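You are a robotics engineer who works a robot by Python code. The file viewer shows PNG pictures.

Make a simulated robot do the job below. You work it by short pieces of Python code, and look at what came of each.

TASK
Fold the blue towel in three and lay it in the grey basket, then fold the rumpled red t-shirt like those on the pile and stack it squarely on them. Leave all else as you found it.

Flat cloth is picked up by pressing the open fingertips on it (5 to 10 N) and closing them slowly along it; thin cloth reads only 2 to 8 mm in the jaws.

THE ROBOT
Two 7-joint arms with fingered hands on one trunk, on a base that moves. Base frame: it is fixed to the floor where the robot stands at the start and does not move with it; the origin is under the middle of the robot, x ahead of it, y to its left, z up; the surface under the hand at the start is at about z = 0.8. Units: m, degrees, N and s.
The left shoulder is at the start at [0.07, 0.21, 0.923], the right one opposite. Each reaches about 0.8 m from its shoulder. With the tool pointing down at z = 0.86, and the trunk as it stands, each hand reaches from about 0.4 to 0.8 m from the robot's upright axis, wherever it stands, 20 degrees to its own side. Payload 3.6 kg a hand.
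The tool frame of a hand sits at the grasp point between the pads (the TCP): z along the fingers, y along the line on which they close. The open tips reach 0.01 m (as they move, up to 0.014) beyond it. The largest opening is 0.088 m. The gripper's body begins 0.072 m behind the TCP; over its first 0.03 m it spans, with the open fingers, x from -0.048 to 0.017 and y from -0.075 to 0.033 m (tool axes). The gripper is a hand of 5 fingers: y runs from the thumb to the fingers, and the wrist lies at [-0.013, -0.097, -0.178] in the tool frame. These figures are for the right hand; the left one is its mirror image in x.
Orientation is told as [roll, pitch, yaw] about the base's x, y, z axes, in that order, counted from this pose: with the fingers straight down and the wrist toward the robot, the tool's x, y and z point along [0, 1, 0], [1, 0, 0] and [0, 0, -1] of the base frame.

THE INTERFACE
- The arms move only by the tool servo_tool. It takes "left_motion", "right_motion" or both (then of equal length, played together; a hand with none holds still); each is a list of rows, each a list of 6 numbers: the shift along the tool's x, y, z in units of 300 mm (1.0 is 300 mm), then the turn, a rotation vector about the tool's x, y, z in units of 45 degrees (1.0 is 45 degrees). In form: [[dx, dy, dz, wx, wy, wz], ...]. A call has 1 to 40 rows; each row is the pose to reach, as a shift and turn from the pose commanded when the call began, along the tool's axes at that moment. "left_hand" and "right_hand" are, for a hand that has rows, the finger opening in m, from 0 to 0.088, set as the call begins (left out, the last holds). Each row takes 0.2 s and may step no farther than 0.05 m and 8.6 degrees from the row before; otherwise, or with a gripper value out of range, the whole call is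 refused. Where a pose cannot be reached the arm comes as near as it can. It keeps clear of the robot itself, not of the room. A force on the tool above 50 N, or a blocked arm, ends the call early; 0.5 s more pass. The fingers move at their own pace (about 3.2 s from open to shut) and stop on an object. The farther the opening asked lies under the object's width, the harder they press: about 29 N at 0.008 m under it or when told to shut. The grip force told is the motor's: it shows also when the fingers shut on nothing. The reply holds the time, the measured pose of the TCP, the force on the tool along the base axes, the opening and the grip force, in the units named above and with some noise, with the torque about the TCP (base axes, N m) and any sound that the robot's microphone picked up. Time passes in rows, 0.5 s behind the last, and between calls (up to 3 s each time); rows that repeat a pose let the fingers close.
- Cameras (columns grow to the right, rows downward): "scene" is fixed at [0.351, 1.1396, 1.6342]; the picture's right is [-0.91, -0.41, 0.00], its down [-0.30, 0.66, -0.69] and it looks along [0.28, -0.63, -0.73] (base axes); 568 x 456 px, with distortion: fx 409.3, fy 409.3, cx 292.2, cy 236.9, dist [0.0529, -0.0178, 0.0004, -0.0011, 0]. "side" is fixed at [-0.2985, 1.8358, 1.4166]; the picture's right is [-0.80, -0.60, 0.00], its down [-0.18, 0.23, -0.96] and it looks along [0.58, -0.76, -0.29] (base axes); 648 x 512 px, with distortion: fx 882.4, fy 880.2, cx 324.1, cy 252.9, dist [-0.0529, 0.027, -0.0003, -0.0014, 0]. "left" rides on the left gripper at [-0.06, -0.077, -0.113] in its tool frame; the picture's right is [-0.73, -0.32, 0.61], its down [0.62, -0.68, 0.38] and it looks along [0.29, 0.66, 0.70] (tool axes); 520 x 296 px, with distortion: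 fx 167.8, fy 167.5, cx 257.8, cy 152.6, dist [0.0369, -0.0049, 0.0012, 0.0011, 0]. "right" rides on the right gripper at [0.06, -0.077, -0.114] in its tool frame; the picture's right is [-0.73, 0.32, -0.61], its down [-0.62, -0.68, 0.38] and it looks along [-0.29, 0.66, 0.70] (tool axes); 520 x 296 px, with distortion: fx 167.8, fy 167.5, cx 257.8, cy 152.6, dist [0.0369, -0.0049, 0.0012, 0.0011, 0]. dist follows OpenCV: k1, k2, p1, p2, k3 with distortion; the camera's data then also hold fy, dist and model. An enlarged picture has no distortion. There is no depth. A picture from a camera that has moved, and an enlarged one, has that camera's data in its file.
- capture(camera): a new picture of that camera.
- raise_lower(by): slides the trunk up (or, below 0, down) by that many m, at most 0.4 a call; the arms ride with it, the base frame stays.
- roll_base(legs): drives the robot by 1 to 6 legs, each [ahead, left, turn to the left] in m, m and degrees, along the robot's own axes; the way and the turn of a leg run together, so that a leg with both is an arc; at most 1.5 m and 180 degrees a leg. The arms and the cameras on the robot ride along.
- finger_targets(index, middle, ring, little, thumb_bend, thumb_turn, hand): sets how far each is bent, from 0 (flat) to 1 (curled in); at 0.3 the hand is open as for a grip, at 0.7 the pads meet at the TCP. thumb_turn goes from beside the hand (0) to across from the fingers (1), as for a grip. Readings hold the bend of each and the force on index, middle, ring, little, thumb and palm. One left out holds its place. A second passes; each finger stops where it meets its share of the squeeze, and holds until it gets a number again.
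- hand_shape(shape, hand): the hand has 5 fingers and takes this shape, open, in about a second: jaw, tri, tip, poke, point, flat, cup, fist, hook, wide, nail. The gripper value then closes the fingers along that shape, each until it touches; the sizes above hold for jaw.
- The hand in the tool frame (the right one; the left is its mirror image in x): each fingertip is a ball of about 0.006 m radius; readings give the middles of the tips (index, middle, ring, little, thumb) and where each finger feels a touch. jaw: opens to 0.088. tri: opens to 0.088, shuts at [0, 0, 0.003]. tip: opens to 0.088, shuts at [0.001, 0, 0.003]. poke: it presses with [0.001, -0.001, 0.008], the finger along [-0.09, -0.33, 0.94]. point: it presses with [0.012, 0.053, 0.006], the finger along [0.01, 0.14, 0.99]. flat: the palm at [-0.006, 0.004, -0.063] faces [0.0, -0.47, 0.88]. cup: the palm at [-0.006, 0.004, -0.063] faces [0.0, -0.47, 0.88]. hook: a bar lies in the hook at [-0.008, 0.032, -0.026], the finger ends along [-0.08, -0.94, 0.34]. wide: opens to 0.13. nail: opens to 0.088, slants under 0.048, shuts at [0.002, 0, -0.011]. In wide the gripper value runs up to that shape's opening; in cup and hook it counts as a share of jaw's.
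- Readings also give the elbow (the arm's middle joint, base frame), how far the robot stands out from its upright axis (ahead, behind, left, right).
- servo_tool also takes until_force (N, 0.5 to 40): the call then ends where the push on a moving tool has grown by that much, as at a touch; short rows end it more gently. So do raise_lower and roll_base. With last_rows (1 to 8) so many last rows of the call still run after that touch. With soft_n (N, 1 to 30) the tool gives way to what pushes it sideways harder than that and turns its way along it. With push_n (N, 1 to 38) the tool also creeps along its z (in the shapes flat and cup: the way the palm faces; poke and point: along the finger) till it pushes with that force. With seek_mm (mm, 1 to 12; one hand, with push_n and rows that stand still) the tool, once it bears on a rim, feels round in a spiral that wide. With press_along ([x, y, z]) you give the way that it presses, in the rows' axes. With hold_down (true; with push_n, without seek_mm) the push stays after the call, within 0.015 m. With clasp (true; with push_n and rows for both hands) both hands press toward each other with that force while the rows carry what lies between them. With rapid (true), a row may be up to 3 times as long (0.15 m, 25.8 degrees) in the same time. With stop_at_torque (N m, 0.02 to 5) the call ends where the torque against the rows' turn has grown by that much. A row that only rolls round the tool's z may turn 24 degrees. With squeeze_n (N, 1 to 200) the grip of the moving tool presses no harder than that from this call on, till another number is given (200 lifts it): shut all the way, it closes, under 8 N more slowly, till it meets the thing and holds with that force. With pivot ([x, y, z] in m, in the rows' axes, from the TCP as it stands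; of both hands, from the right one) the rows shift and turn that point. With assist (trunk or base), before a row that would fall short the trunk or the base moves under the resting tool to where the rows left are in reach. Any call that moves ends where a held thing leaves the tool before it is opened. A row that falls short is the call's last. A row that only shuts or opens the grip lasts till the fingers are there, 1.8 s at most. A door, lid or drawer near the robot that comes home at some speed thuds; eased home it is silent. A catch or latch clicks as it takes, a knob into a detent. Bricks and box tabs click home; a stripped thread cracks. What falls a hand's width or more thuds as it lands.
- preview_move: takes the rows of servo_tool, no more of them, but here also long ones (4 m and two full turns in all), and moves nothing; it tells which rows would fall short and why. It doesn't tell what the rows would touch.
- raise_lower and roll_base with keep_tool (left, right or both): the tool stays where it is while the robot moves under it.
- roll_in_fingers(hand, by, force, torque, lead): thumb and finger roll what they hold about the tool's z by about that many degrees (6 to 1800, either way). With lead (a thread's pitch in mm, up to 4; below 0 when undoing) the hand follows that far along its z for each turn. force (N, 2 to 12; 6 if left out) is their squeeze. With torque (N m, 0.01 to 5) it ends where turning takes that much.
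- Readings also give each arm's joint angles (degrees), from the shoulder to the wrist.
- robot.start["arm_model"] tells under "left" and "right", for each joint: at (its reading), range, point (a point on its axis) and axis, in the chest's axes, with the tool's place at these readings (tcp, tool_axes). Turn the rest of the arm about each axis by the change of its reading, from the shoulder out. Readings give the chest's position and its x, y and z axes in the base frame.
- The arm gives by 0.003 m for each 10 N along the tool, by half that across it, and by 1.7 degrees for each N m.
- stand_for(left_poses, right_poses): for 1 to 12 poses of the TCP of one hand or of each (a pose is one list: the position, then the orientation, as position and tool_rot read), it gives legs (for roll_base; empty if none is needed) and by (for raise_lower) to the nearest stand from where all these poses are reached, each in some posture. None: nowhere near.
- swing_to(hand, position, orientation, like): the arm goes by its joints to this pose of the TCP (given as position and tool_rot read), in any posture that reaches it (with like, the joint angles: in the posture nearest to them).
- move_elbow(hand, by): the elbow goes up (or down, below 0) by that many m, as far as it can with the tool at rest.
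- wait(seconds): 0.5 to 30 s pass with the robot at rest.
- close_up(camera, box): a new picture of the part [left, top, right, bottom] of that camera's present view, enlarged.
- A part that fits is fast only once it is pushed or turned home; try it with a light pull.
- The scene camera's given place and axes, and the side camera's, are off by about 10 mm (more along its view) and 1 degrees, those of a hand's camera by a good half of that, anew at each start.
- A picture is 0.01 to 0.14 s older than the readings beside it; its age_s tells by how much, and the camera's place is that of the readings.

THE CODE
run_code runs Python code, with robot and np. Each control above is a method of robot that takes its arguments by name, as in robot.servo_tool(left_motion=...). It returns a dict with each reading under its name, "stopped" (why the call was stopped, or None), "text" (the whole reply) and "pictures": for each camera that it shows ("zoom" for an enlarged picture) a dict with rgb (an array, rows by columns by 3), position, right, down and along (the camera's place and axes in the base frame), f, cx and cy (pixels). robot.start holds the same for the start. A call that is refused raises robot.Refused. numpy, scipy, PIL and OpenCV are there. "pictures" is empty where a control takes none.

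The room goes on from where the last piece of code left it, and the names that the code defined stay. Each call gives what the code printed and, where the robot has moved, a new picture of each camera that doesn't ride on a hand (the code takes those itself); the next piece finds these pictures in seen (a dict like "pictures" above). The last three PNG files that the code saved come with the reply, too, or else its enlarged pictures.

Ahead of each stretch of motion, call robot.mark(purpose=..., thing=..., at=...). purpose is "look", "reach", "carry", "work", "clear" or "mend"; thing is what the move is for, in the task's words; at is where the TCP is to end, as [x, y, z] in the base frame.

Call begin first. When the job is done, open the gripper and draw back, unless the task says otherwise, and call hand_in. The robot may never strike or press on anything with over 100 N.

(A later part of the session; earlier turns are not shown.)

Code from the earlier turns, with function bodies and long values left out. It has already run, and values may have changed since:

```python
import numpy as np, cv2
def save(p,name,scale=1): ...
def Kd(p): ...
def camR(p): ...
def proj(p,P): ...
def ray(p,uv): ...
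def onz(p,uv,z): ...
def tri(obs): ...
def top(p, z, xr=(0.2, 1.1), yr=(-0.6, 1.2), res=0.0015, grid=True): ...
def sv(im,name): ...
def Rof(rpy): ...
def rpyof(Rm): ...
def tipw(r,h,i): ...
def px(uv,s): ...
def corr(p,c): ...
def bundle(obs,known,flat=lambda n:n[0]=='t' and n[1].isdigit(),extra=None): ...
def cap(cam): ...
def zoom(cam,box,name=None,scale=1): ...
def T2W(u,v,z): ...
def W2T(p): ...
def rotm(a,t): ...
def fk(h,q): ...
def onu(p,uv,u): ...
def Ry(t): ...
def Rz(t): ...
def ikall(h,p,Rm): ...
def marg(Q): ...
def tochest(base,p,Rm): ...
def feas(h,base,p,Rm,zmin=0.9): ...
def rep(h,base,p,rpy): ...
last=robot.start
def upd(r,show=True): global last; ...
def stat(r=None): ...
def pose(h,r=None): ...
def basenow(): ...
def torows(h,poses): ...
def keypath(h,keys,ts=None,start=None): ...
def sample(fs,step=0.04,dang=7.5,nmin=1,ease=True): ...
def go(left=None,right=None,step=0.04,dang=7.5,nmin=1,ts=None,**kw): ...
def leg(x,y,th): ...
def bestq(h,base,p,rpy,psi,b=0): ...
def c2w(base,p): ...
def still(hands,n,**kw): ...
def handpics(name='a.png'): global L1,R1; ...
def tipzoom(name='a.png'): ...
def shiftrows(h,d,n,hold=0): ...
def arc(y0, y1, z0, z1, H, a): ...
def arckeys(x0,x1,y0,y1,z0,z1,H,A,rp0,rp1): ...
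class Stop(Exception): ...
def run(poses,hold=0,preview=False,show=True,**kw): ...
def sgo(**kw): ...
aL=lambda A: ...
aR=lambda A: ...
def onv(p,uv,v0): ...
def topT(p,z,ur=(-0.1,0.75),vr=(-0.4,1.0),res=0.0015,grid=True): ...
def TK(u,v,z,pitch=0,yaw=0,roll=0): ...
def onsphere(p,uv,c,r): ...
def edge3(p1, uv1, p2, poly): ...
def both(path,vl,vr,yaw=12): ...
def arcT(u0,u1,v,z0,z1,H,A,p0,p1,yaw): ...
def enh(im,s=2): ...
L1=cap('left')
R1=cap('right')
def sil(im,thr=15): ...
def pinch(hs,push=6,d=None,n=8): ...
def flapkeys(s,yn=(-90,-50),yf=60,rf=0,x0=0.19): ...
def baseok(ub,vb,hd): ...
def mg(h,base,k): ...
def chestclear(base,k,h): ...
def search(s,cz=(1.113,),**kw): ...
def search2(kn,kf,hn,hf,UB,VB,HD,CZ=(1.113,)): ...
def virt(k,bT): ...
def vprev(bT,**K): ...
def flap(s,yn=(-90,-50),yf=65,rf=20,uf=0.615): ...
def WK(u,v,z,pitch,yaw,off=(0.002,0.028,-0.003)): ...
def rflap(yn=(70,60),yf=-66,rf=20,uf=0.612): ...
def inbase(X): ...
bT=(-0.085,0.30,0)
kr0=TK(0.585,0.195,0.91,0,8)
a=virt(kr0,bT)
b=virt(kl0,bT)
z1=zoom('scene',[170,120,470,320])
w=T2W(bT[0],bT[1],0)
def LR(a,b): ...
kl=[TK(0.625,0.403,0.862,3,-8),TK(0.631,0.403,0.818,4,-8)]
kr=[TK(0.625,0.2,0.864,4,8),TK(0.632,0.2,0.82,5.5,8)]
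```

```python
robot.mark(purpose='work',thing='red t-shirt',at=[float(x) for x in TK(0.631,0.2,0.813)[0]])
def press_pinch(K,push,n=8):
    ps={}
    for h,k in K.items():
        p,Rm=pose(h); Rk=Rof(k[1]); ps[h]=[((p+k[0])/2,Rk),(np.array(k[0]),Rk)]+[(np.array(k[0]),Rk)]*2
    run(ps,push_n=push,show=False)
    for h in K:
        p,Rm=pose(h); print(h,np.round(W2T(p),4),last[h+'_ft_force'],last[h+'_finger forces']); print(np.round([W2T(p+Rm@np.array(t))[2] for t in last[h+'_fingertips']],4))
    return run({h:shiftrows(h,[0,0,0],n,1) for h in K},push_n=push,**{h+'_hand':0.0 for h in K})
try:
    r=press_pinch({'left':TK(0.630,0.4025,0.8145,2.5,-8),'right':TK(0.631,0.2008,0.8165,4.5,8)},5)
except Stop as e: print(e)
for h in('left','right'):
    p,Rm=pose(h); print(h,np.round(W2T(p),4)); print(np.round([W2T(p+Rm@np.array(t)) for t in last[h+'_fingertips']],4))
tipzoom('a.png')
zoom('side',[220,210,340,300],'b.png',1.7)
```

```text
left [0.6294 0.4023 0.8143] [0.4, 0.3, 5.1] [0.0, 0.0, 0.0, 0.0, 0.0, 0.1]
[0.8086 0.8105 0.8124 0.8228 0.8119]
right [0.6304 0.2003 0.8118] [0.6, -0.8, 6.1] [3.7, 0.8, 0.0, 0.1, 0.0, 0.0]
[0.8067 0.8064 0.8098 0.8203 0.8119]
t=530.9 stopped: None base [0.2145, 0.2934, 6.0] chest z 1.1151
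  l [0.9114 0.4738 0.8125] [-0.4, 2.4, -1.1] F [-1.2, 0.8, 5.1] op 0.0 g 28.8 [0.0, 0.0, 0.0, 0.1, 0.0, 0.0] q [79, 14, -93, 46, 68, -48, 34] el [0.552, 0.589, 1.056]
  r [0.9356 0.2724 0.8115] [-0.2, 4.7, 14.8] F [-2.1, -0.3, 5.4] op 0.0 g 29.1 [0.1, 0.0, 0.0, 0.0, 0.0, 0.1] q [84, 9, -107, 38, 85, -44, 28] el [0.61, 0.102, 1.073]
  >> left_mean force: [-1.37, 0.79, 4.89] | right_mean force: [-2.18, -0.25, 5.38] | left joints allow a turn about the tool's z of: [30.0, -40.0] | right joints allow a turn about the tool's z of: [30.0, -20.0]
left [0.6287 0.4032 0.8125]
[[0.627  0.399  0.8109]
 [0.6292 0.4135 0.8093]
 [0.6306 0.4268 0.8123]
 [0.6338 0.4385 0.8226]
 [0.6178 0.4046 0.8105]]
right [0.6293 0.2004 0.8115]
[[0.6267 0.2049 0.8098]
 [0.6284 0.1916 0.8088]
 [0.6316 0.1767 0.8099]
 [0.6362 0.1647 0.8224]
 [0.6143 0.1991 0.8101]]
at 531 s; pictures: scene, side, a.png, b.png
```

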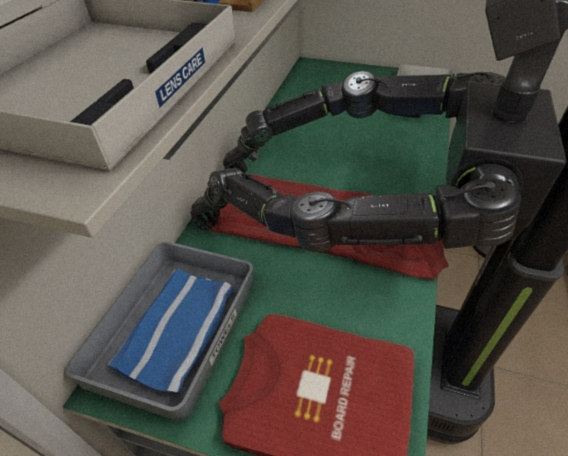

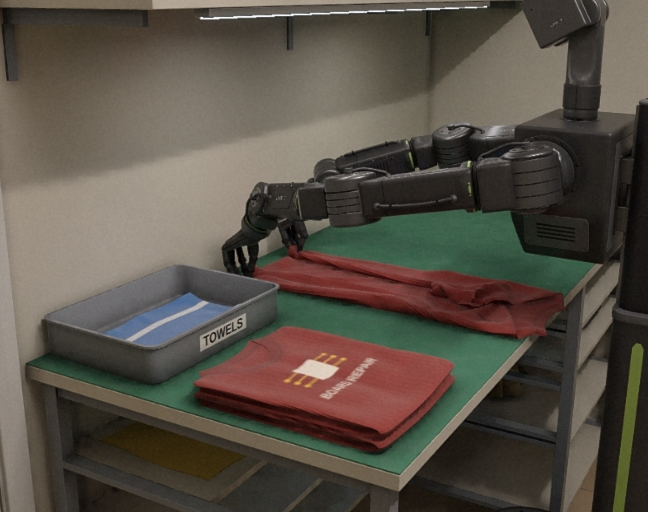

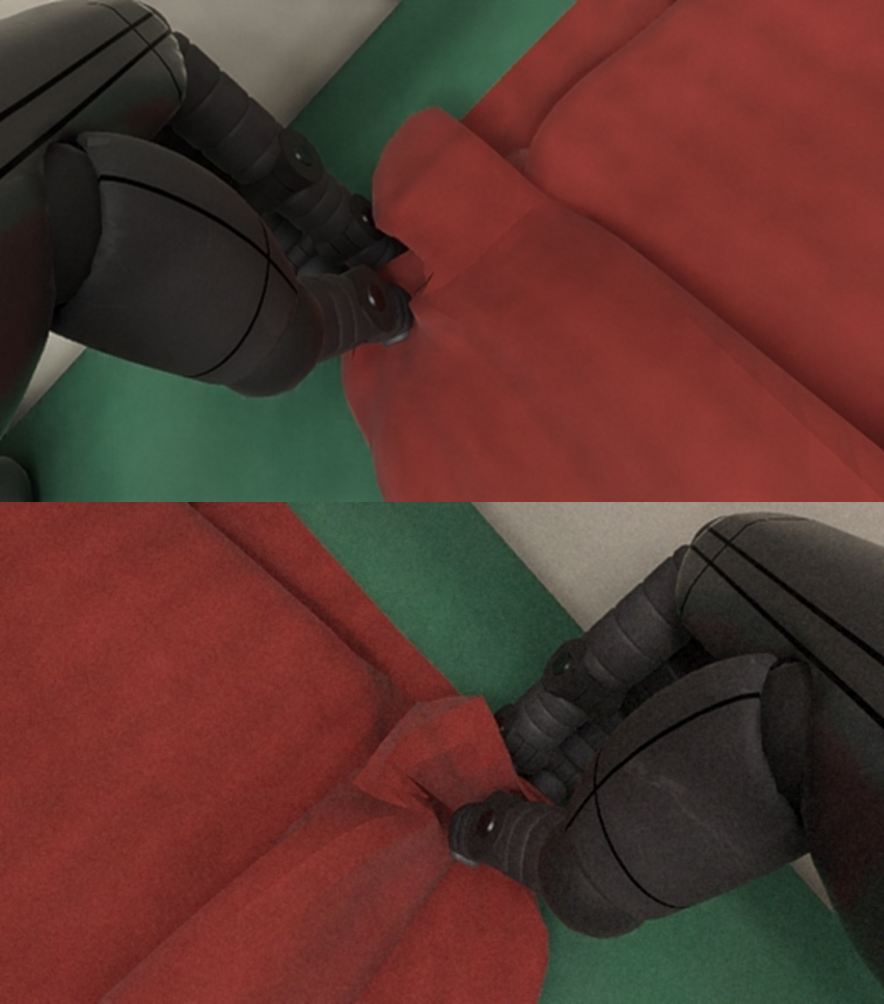

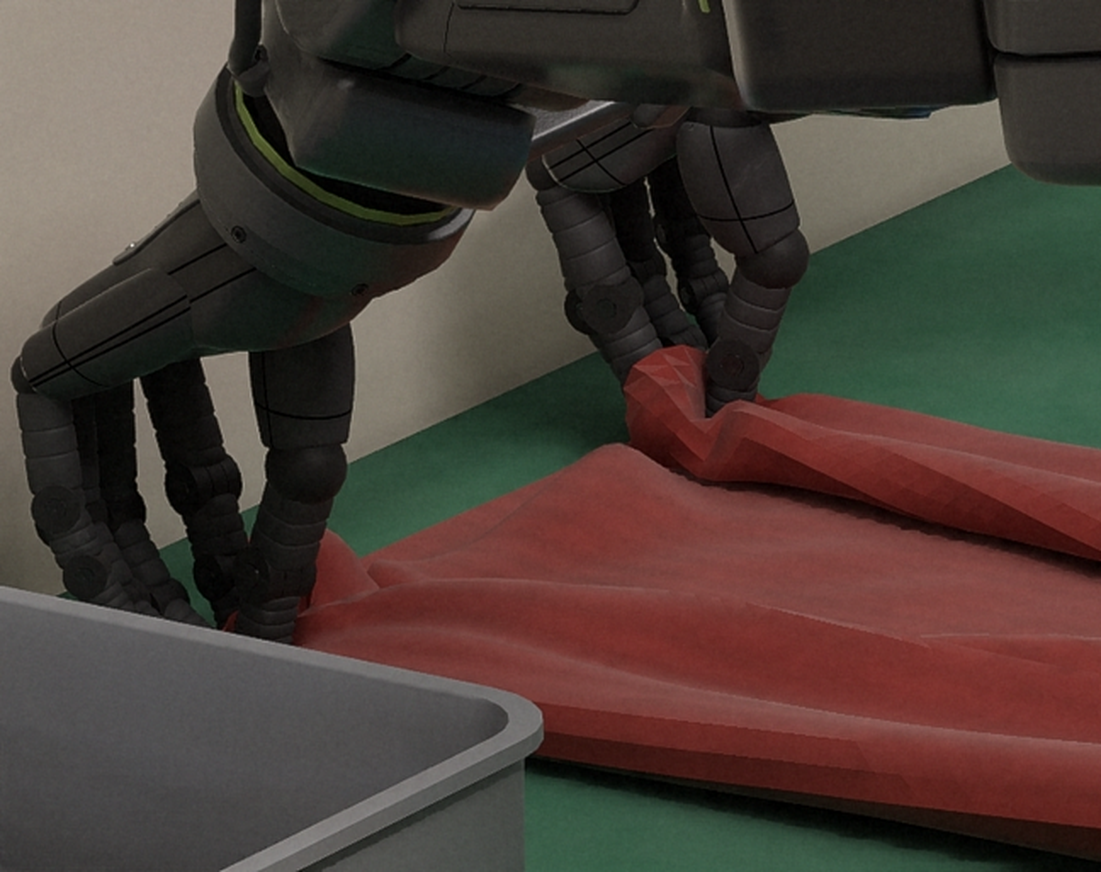

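```python
K=both([(0.618,0.84,1),(0.603,0.90,-3)],0.403,0.2,8)
robot.mark(purpose='work',thing='red t-shirt',at=[float(x) for x in K['right'][-1][0]])
r=sgo(step=0.014,**K)
handpics('a.png')
zoom('side',[200,170,570,340],'b.png',1.9)
zoom('scene',[180,110,330,260],'c.png',1.7)
```

```text
8 rows: every row is in reach
t=533.9 stopped: None base [0.2145, 0.2934, 6.0] chest z 1.1155
  l [0.8863 0.4701 0.8977] [0.3, -3.0, -1.3] F [-0.6, 1.0, 0.0] op 0.0 g 29.2 [0.0, 0.0, 0.1, 0.0, 0.1, 0.1] q [86, 26, -92, 72, 59, -56, 49] el [0.535, 0.647, 1.097]
  r [0.9106 0.2693 0.8965] [0.3, -2.9, 14.4] F [0.3, -0.1, -0.8] op 0.0 g 29.7 [0.0, 0.1, 0.0, 0.1, 0.1, 0.0] q [97, 23, -111, 70, 70, -46, 53] el [0.606, 0.028, 1.14]
  >> left joints allow a turn about the tool's z of: [60.0, -70.0] | right joints allow a turn about the tool's z of: [70.0, -60.0]
at 536 s; pictures: scene, side, a.png, b.png, c.png
```

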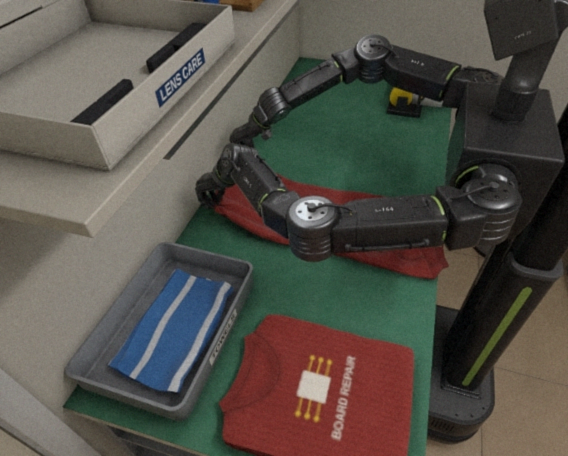

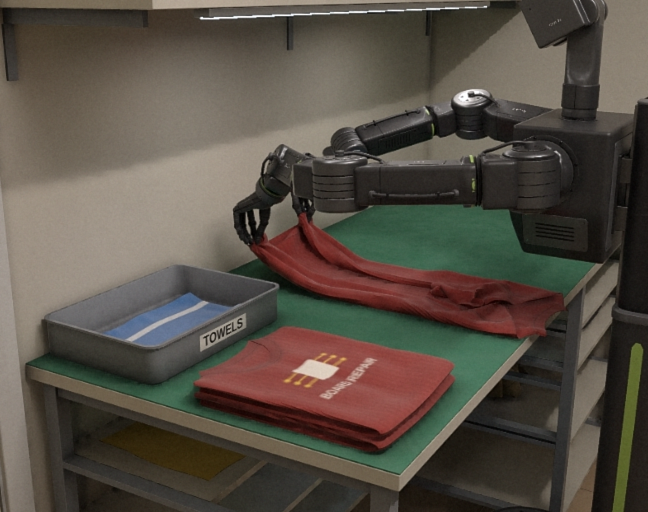

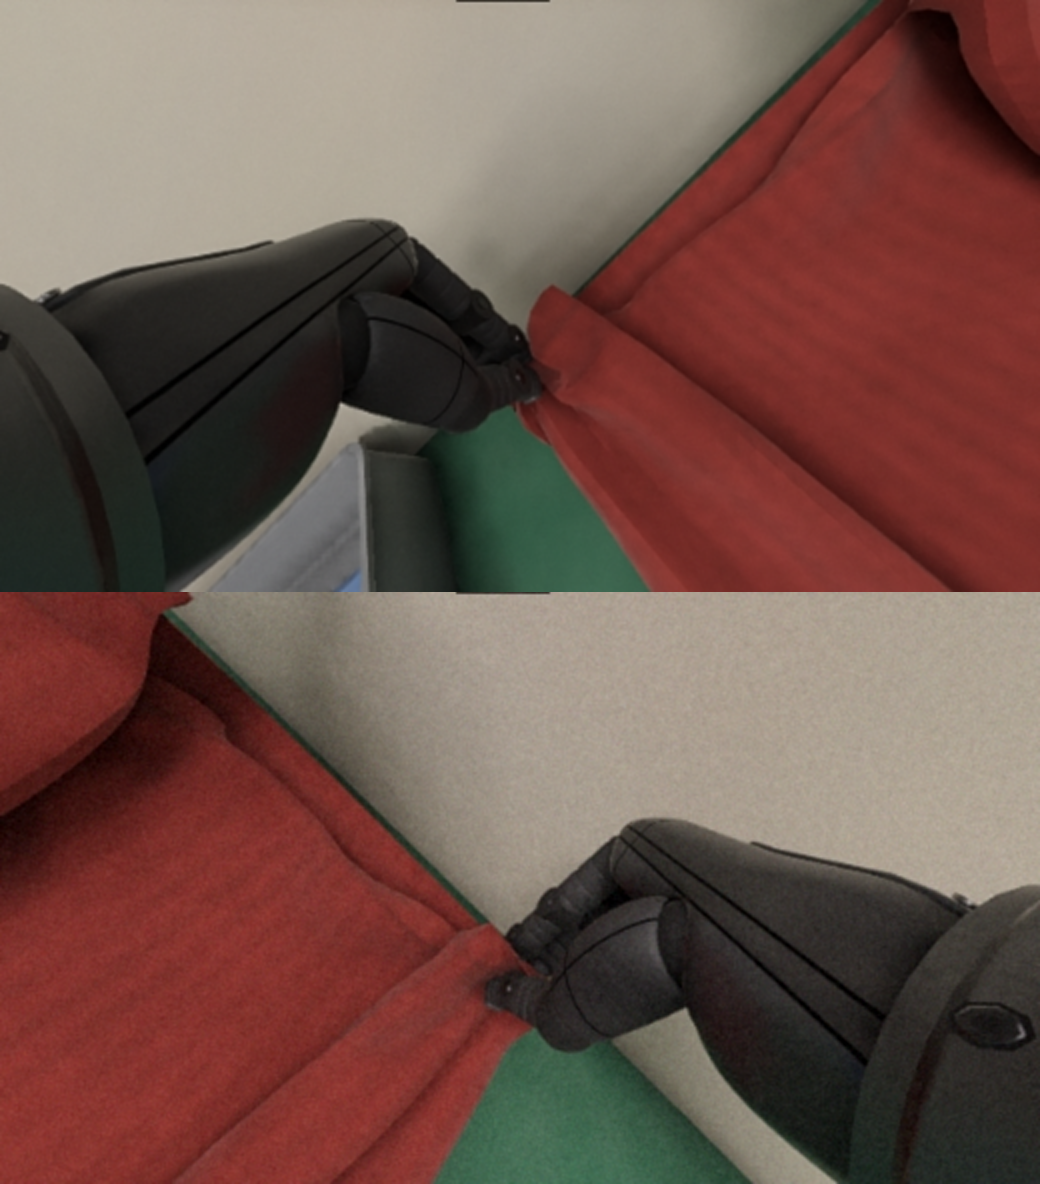

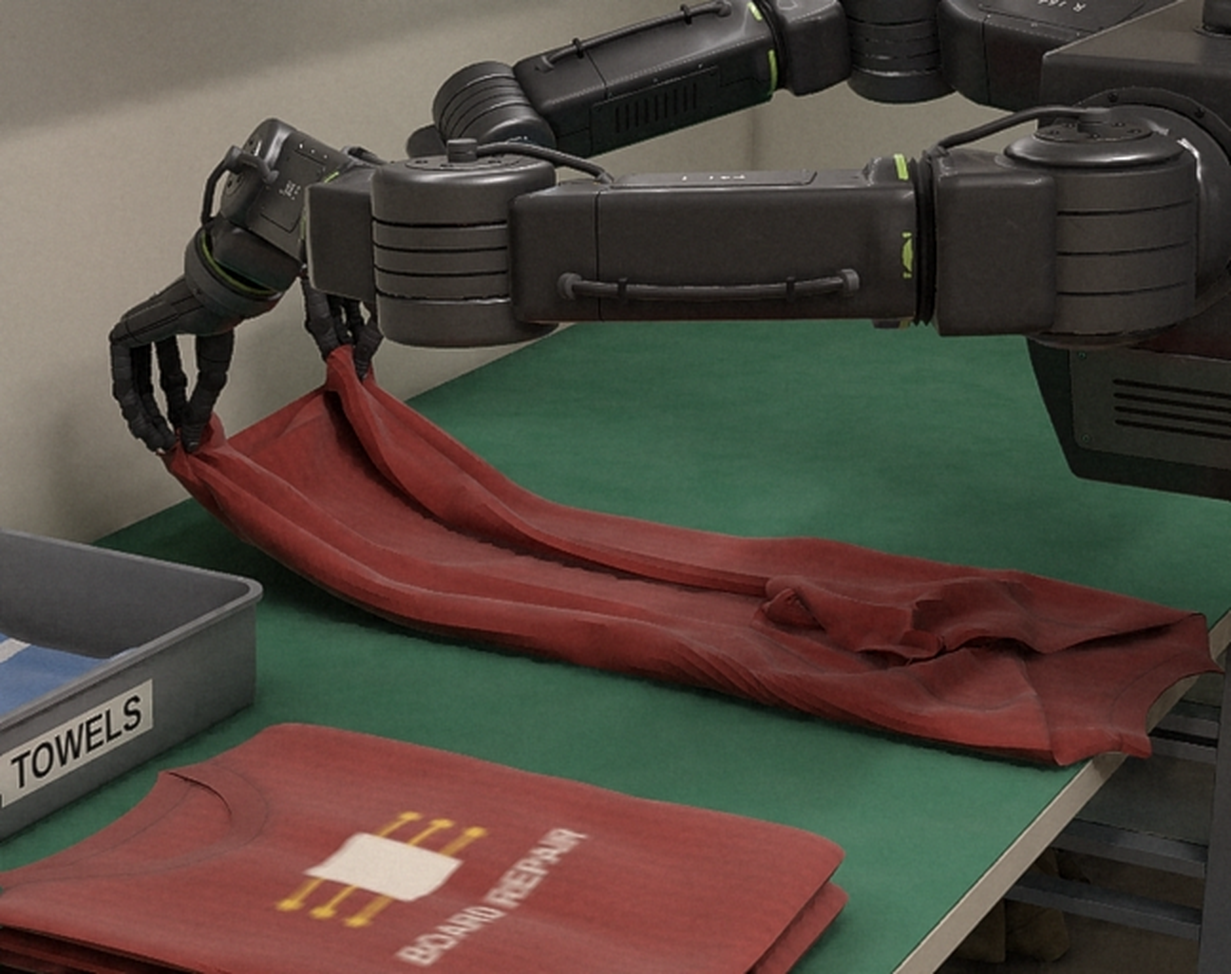

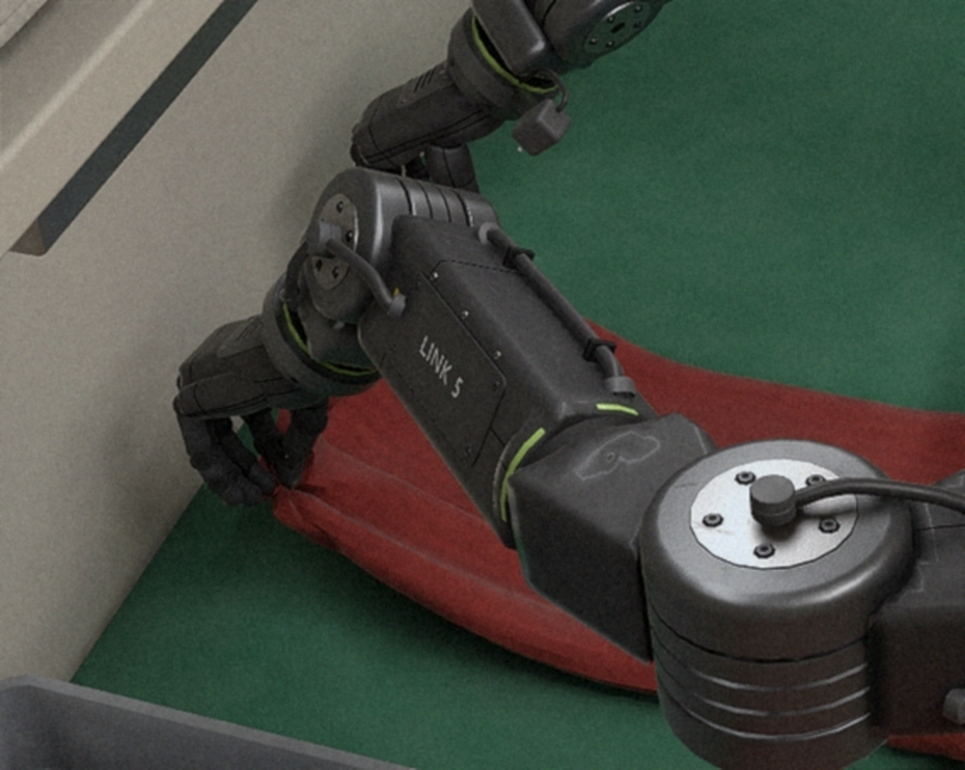

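```python
K=both([(0.553,0.975,-10),(0.48,1.04,-18)],0.403,0.2,8)
robot.mark(purpose='work',thing='red t-shirt',at=[float(x) for x in TK(0.16,0.2,1.04)[0]])
r=sgo(step=0.02,show=False,**K)
b=last['robot x, y, heading']; ub,vb,_=W2T([b[0],b[1],0]); w=T2W(ub-0.32,vb,0)
r=upd(robot.roll_base(legs=[leg(w[0],w[1],b[2])]))
print(W2T(pose('left')[0]),W2T(pose('right')[0]))
handpics('a.png')
zoom('side',[300,100,640,370],'b.png',1.9)
z1=zoom('scene',[270,100,500,320],'c.png',1.8)
```

```text
11 rows: every row is in reach
t=541.6 stopped: None base [-0.1078, 0.2513, 6.0] chest z 1.1155
  l [0.4421 0.4188 1.041 ] [0.0, -18.2, -1.2] F [-0.6, -0.1, 0.8] op 0.0 g 29.0 [0.0, 0.0, 0.1, 0.0, 0.0, 0.0] q [99, 45, -88, 117, 48, -73, 72] el [0.152, 0.69, 1.154]
  r [0.4651 0.2162 1.0404] [-0.2, -18.4, 14.8] F [0.5, 0.0, 0.0] op 0.0 g 29.2 [0.1, 0.0, 0.0, 0.0, 0.1, 0.0] q [115, 42, -108, 117, 51, -62, 80] el [0.229, -0.109, 1.213]
[0.1562 0.4033 1.041 ] [0.1554 0.1994 1.0404]
at 542 s; pictures: scene, side, a.png, b.png, c.png
```

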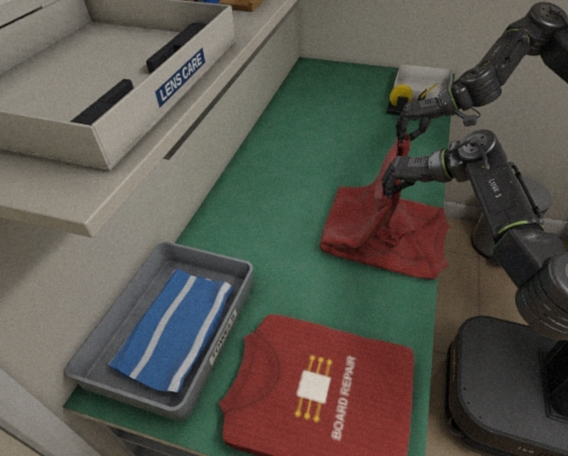

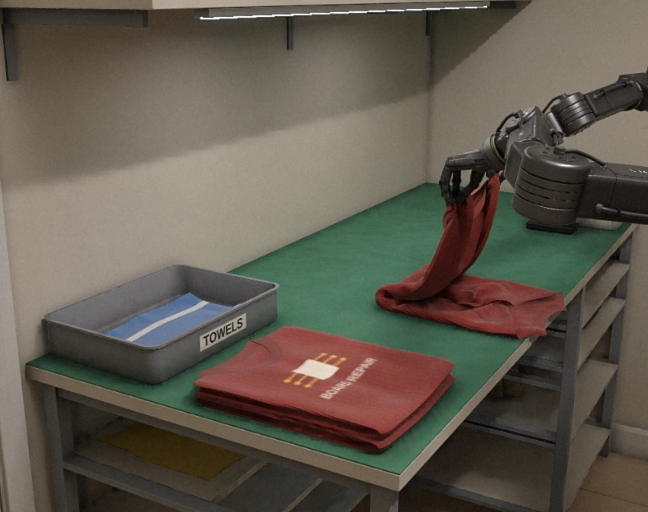

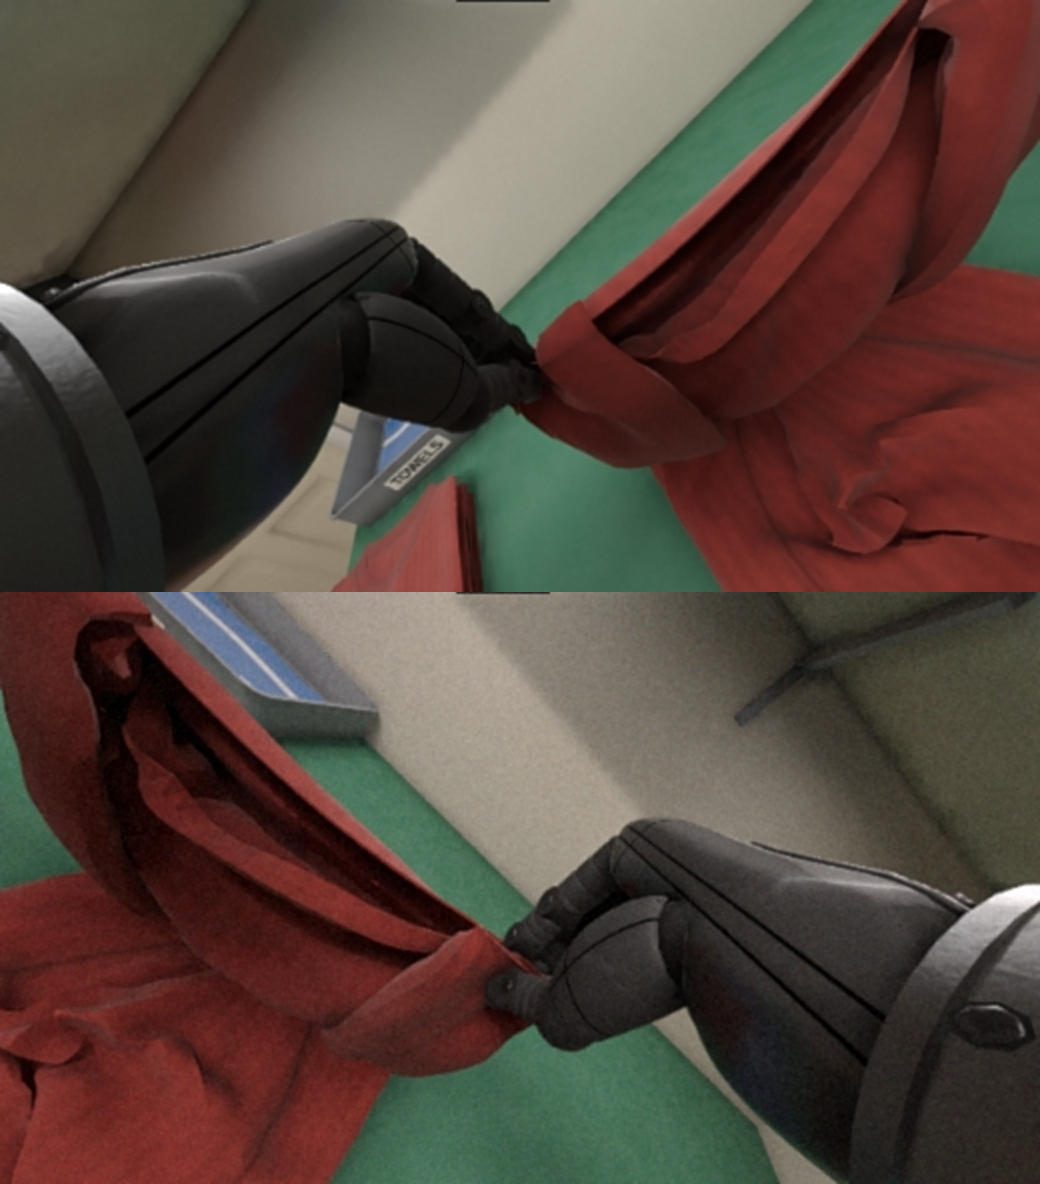

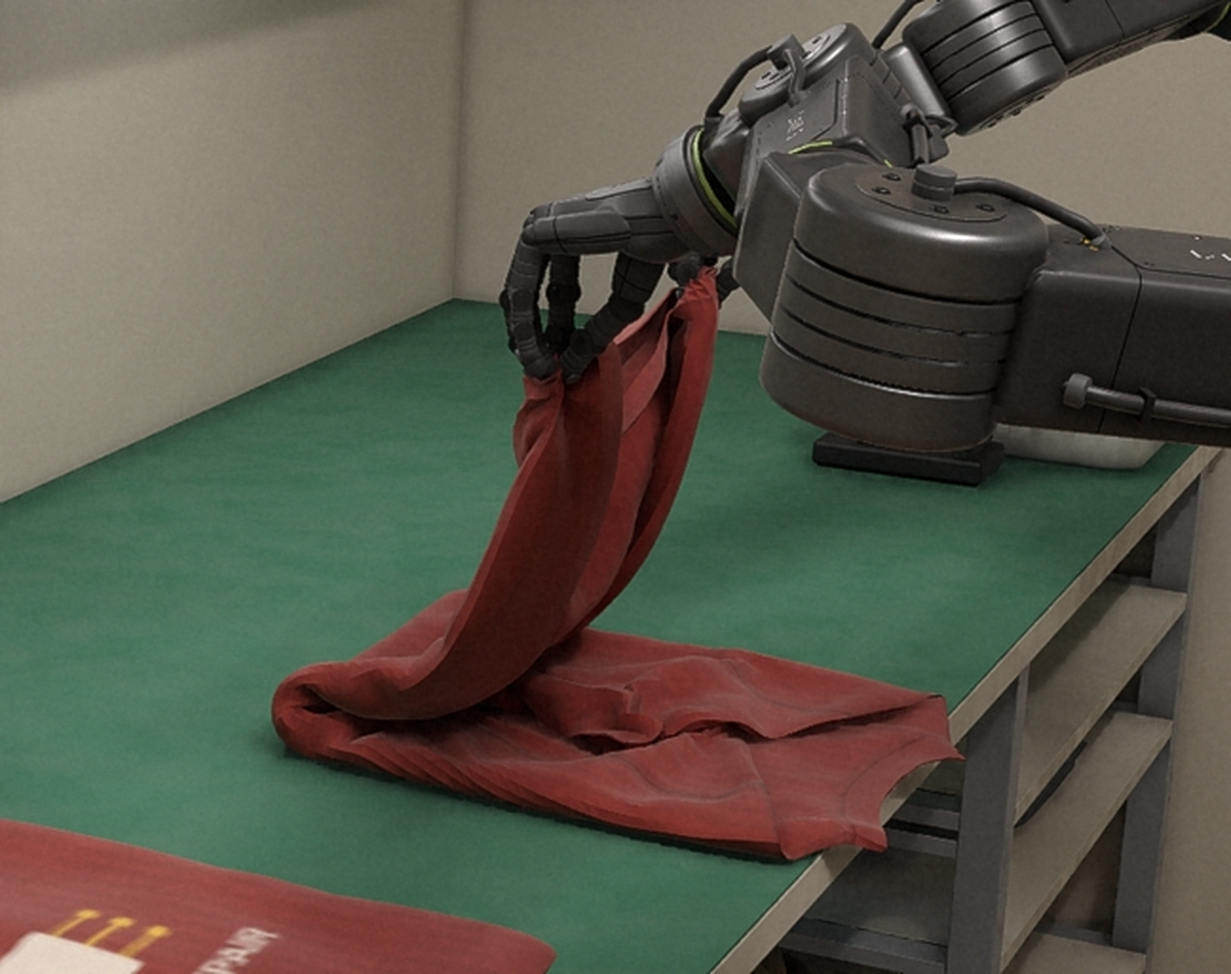

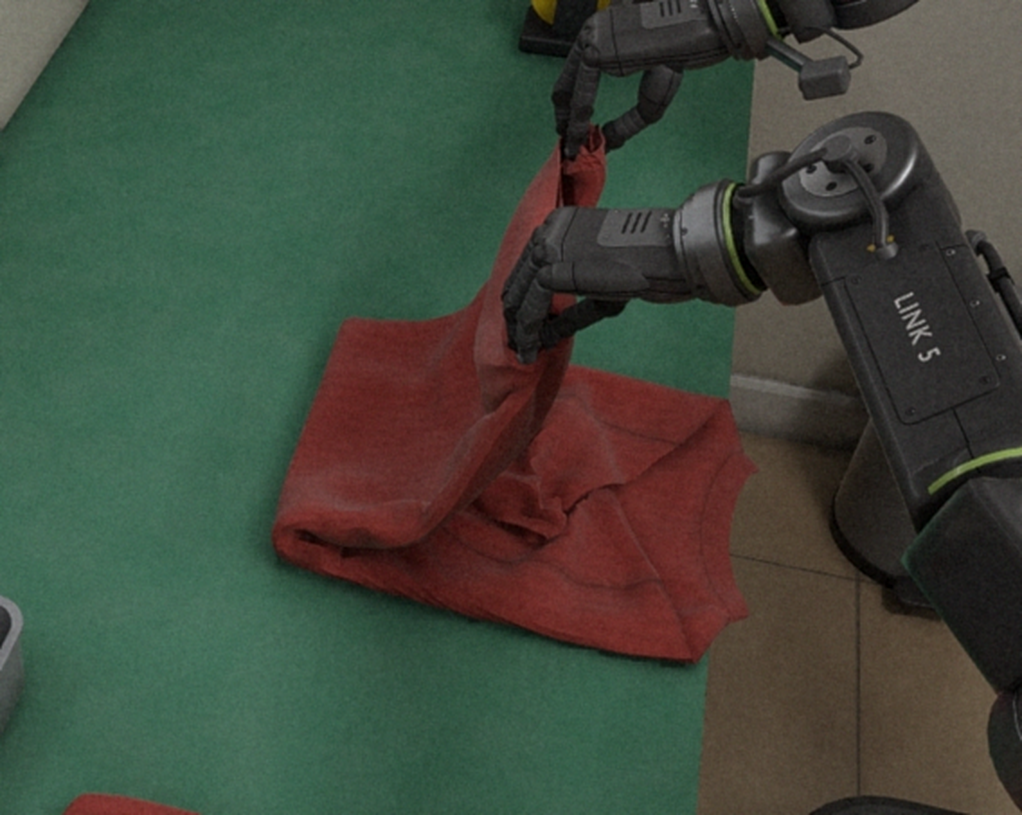

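```python
print(np.round(W2T(onz(z1,np.array([(273,535),(310,420),(345,320)])/1.8,0.815)),3))
print(np.round(W2T(onz(z1,np.array([(695,660),(748,612),(757,470),(729,401)])/1.8,0.802)),3))
S1=zoom('side',[300,100,640,370])
X,res=tri([(z1,np.array((273,535))/1.8),(S1,np.array((272,712))/1.9)]); print(np.round(W2T(X),3),res)
sv(topT(z1,0.812,(-0.08,0.45),(0.1,0.55),0.0006),'c.png')
```

```text
[[0.309 0.407 0.815]
 [0.311 0.282 0.815]
 [0.311 0.158 0.815]]
[[ 0.009  0.428  0.802]
 [-0.023  0.375  0.802]
 [-0.024  0.231  0.802]
 [-0.     0.158  0.802]]
[0.309 0.414 0.822] [array([-0.8,  0.4]), array([ 0.8, -0.2])]
at 542 s; pictures: c.png
```

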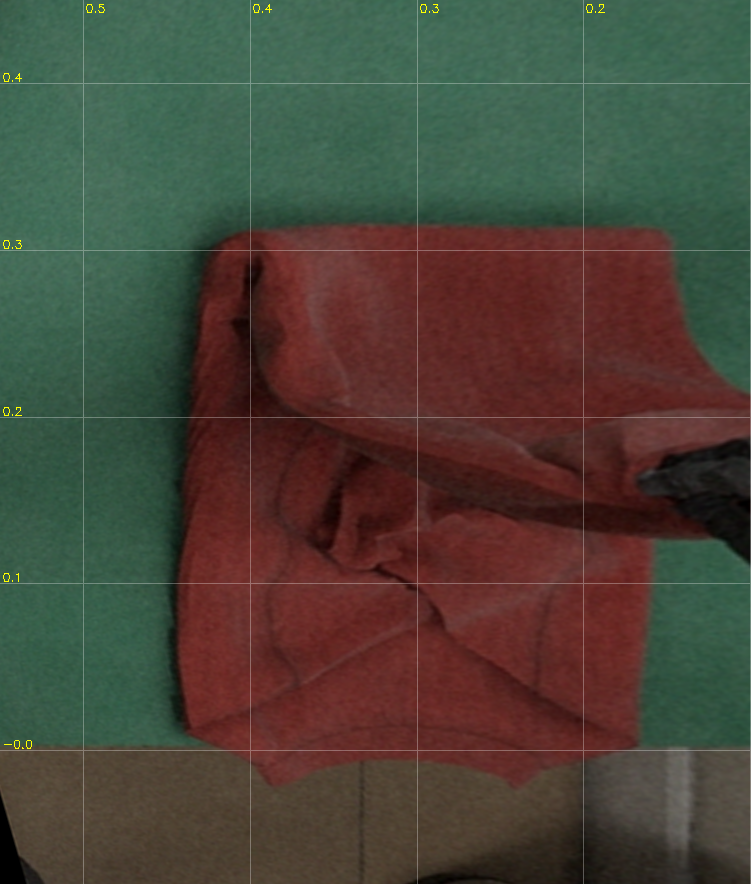

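```python
K=both([(0.095,0.985,-20),(0.055,0.915,-22),(0.036,0.848,-24)],0.403,0.2,8)
robot.mark(purpose='work',thing='red t-shirt',at=[float(x) for x in K['right'][-1][0]])
r=sgo(step=0.018,**K)
handpics('a.png')
S1=zoom('side',[350,210,600,370],'b.png',1.9)
z1=zoom('scene',[300,150,480,300],'c.png',1.8)
```

```text
14 rows: every row is in reach
t=545.1 stopped: None base [-0.1078, 0.2513, 6.0] chest z 1.1147
  l [0.3229 0.4058 0.8469] [-0.1, -23.6, -1.5] F [-1.2, 0.5, 2.0] op 0.0 g 29.2 [0.0, 0.0, 0.0, 0.1, 0.1, 0.0] q [109, 26, -147, 138, 4, -81, 135] el [0.199, 0.622, 1.182]
  r [0.3467 0.2031 0.8478] [0.1, -23.9, 14.7] F [-0.2, 0.0, 0.0] op 0.0 g 29.0 [0.0, 0.1, 0.1, 0.0, 0.1, 0.0] q [103, 33, -139, 138, 2, -81, 126] el [0.266, -0.07, 1.152]
  >> left joints allow a turn about the tool's z of: [70.0, 0.0] | right joints allow a turn about the tool's z of: [0.0, -70.0]
at 545 s; pictures: scene, side, a.png, b.png, c.png
```

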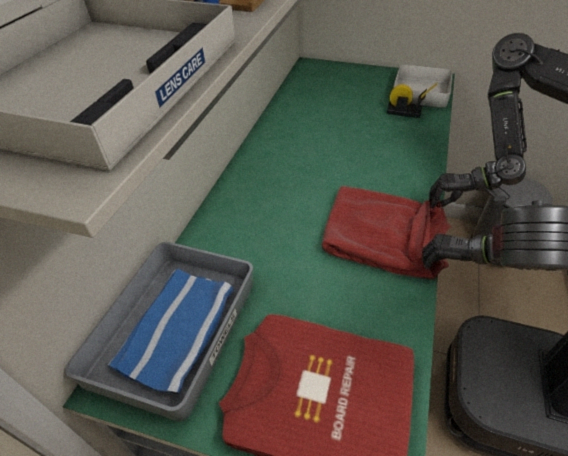

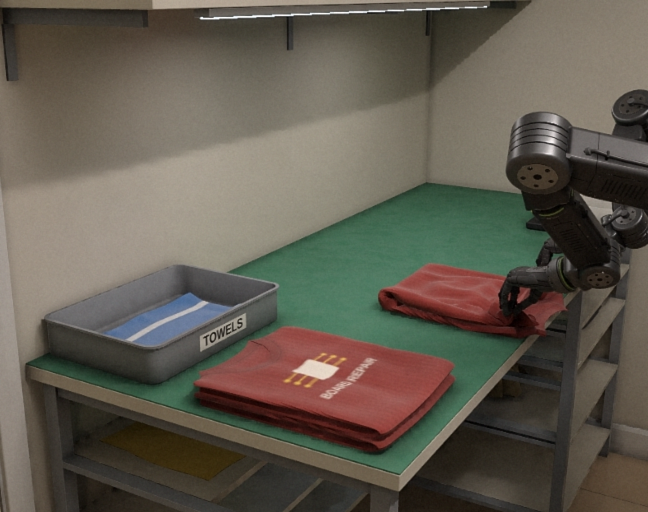

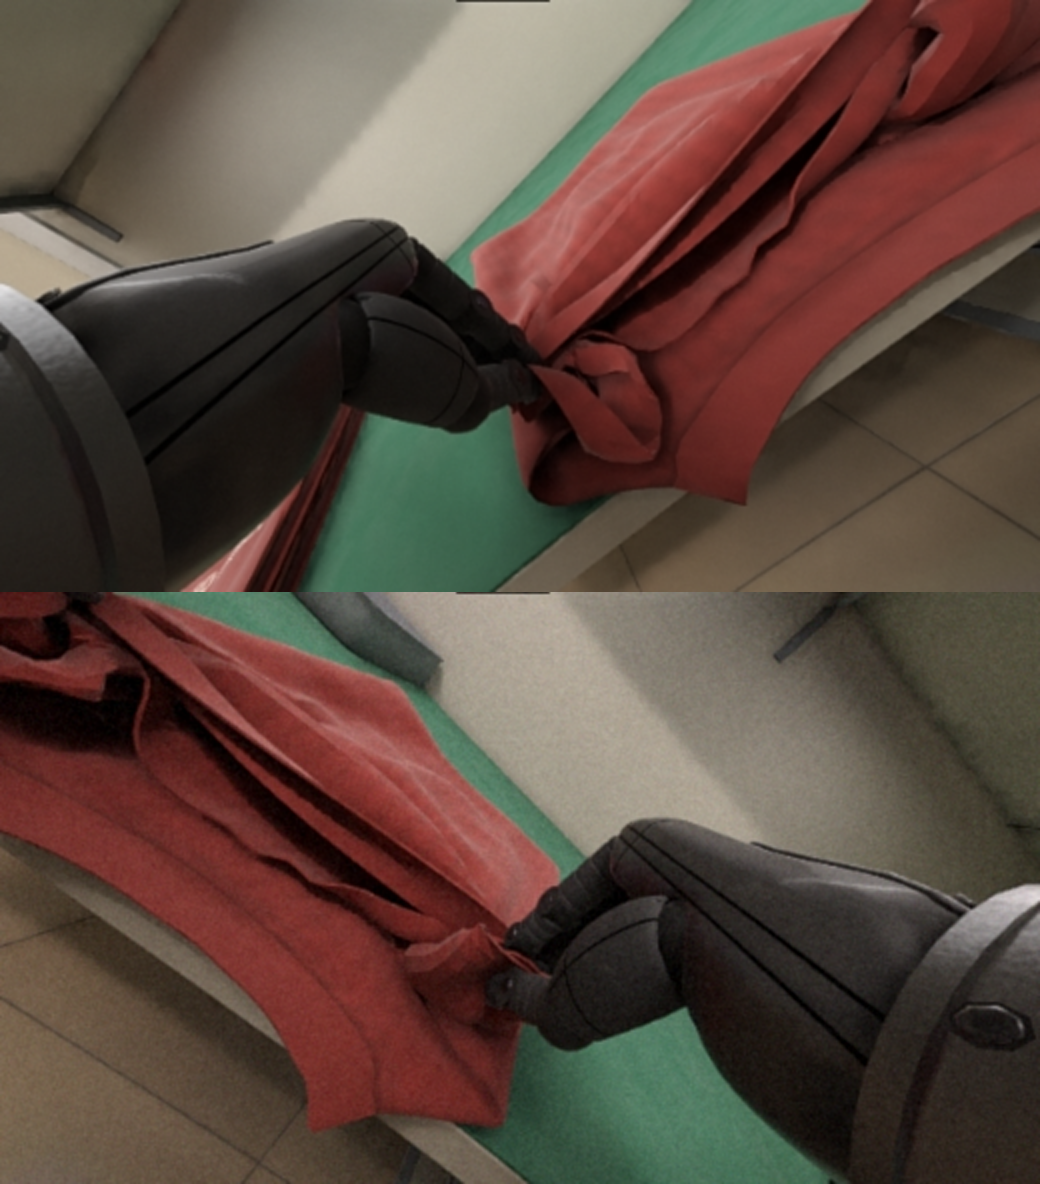

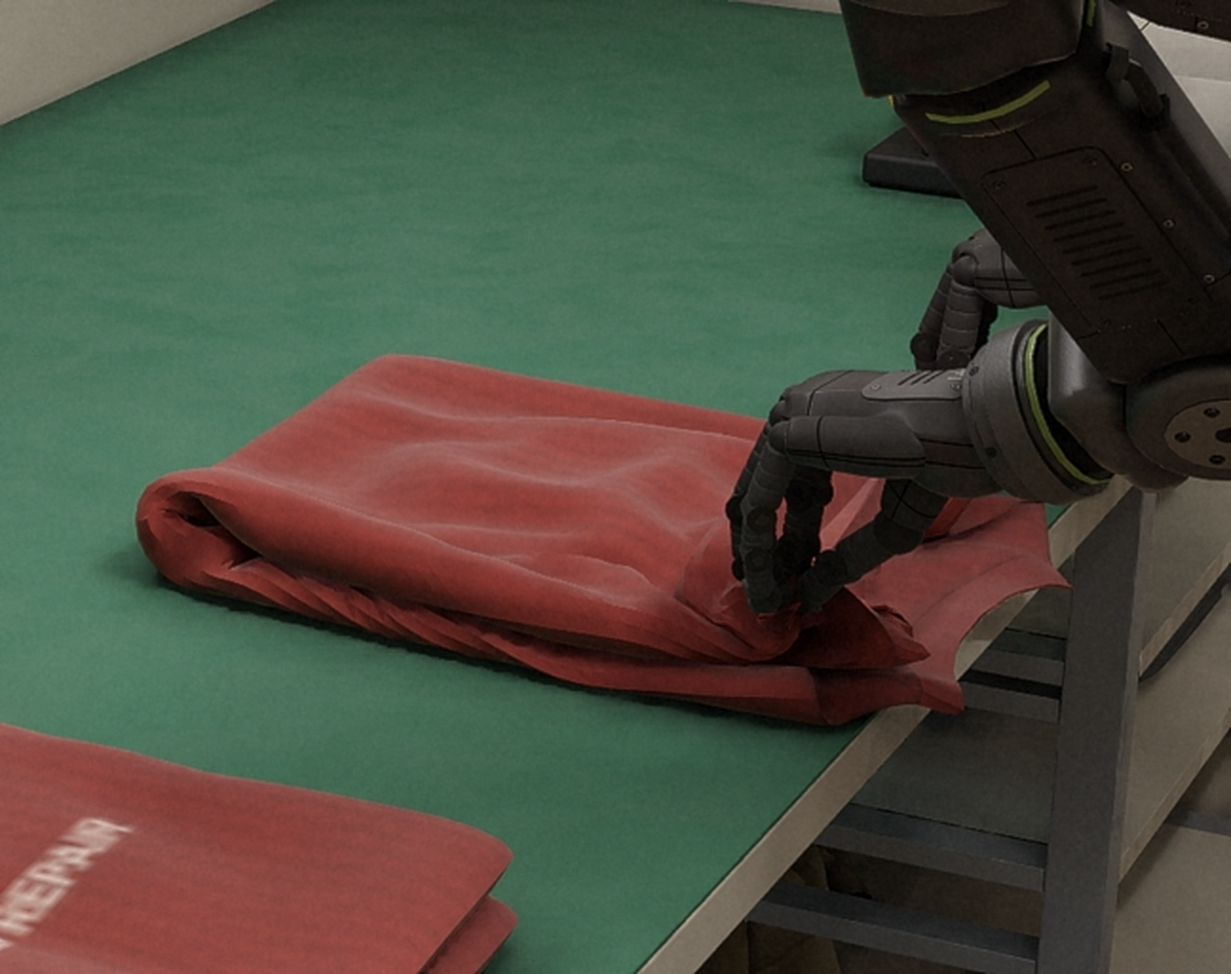

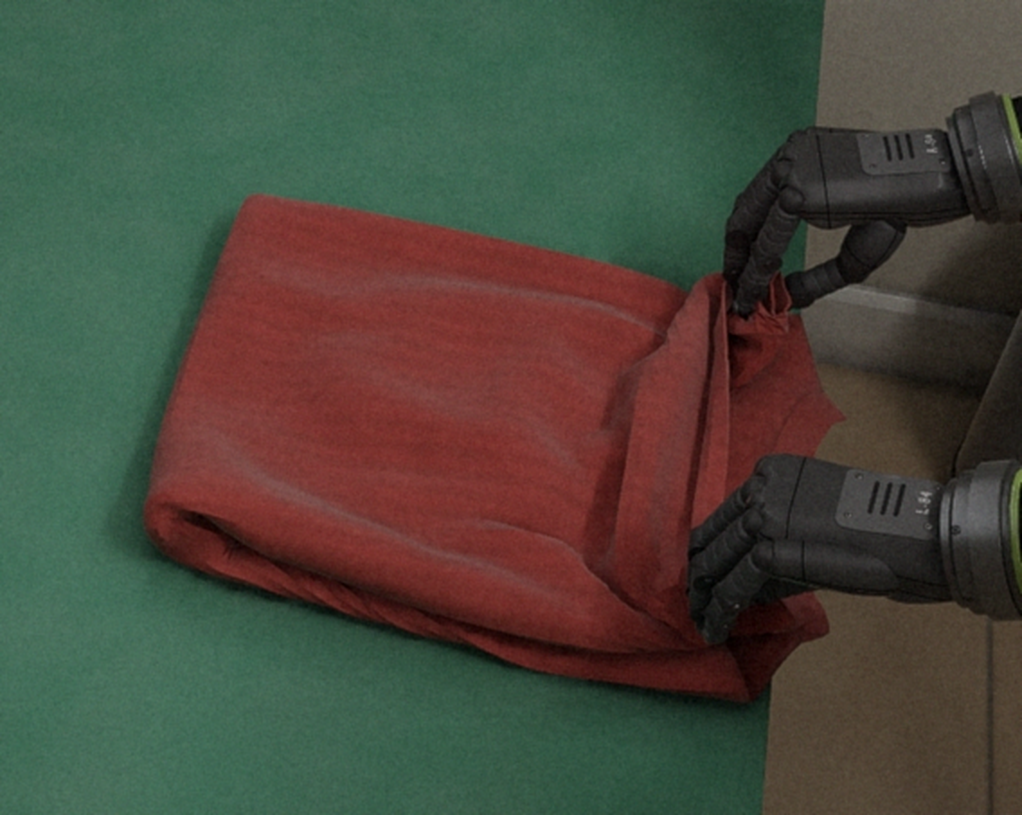

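```python
K=both([(0.019,0.845,-14)],0.404,0.2,8)
robot.mark(purpose='work',thing='red t-shirt',at=[float(x) for x in K['right'][-1][0]])
r=sgo(step=0.006,dang=3,**K)
handpics('a.png')
S1=zoom('side',[350,210,600,370],'b.png',1.9)
z1=zoom('scene',[300,150,480,300],'c.png',1.8)
```

```text
5 rows: every row is in reach
t=547.5 stopped: None base [-0.1078, 0.2513, 6.0] chest z 1.1155
  l [0.3076 0.4022 0.8451] [0.1, -14.6, -1.0] F [-0.5, 1.0, 1.0] op 0.0 g 29.3 [0.0, 0.1, 0.0, 0.0, 0.0, 0.1] q [108, 32, -139, 139, 15, -76, 125] el [0.187, 0.644, 1.1759]
  r [0.33   0.2009 0.8449] [-0.1, -14.1, 14.7] F [0.4, 0.2, -0.1] op 0.0 g 29.5 [0.0, 0.0, 0.1, 0.1, 0.0, 0.1] q [104, 36, -134, 139, 15, -75, 119] el [0.26, -0.081, 1.157]
  >> left joints allow a turn about the tool's z of: [60.0, -40.0] | right joints allow a turn about the tool's z of: [40.0, -60.0]
at 547 s; pictures: scene, side, a.png, b.png, c.png
```

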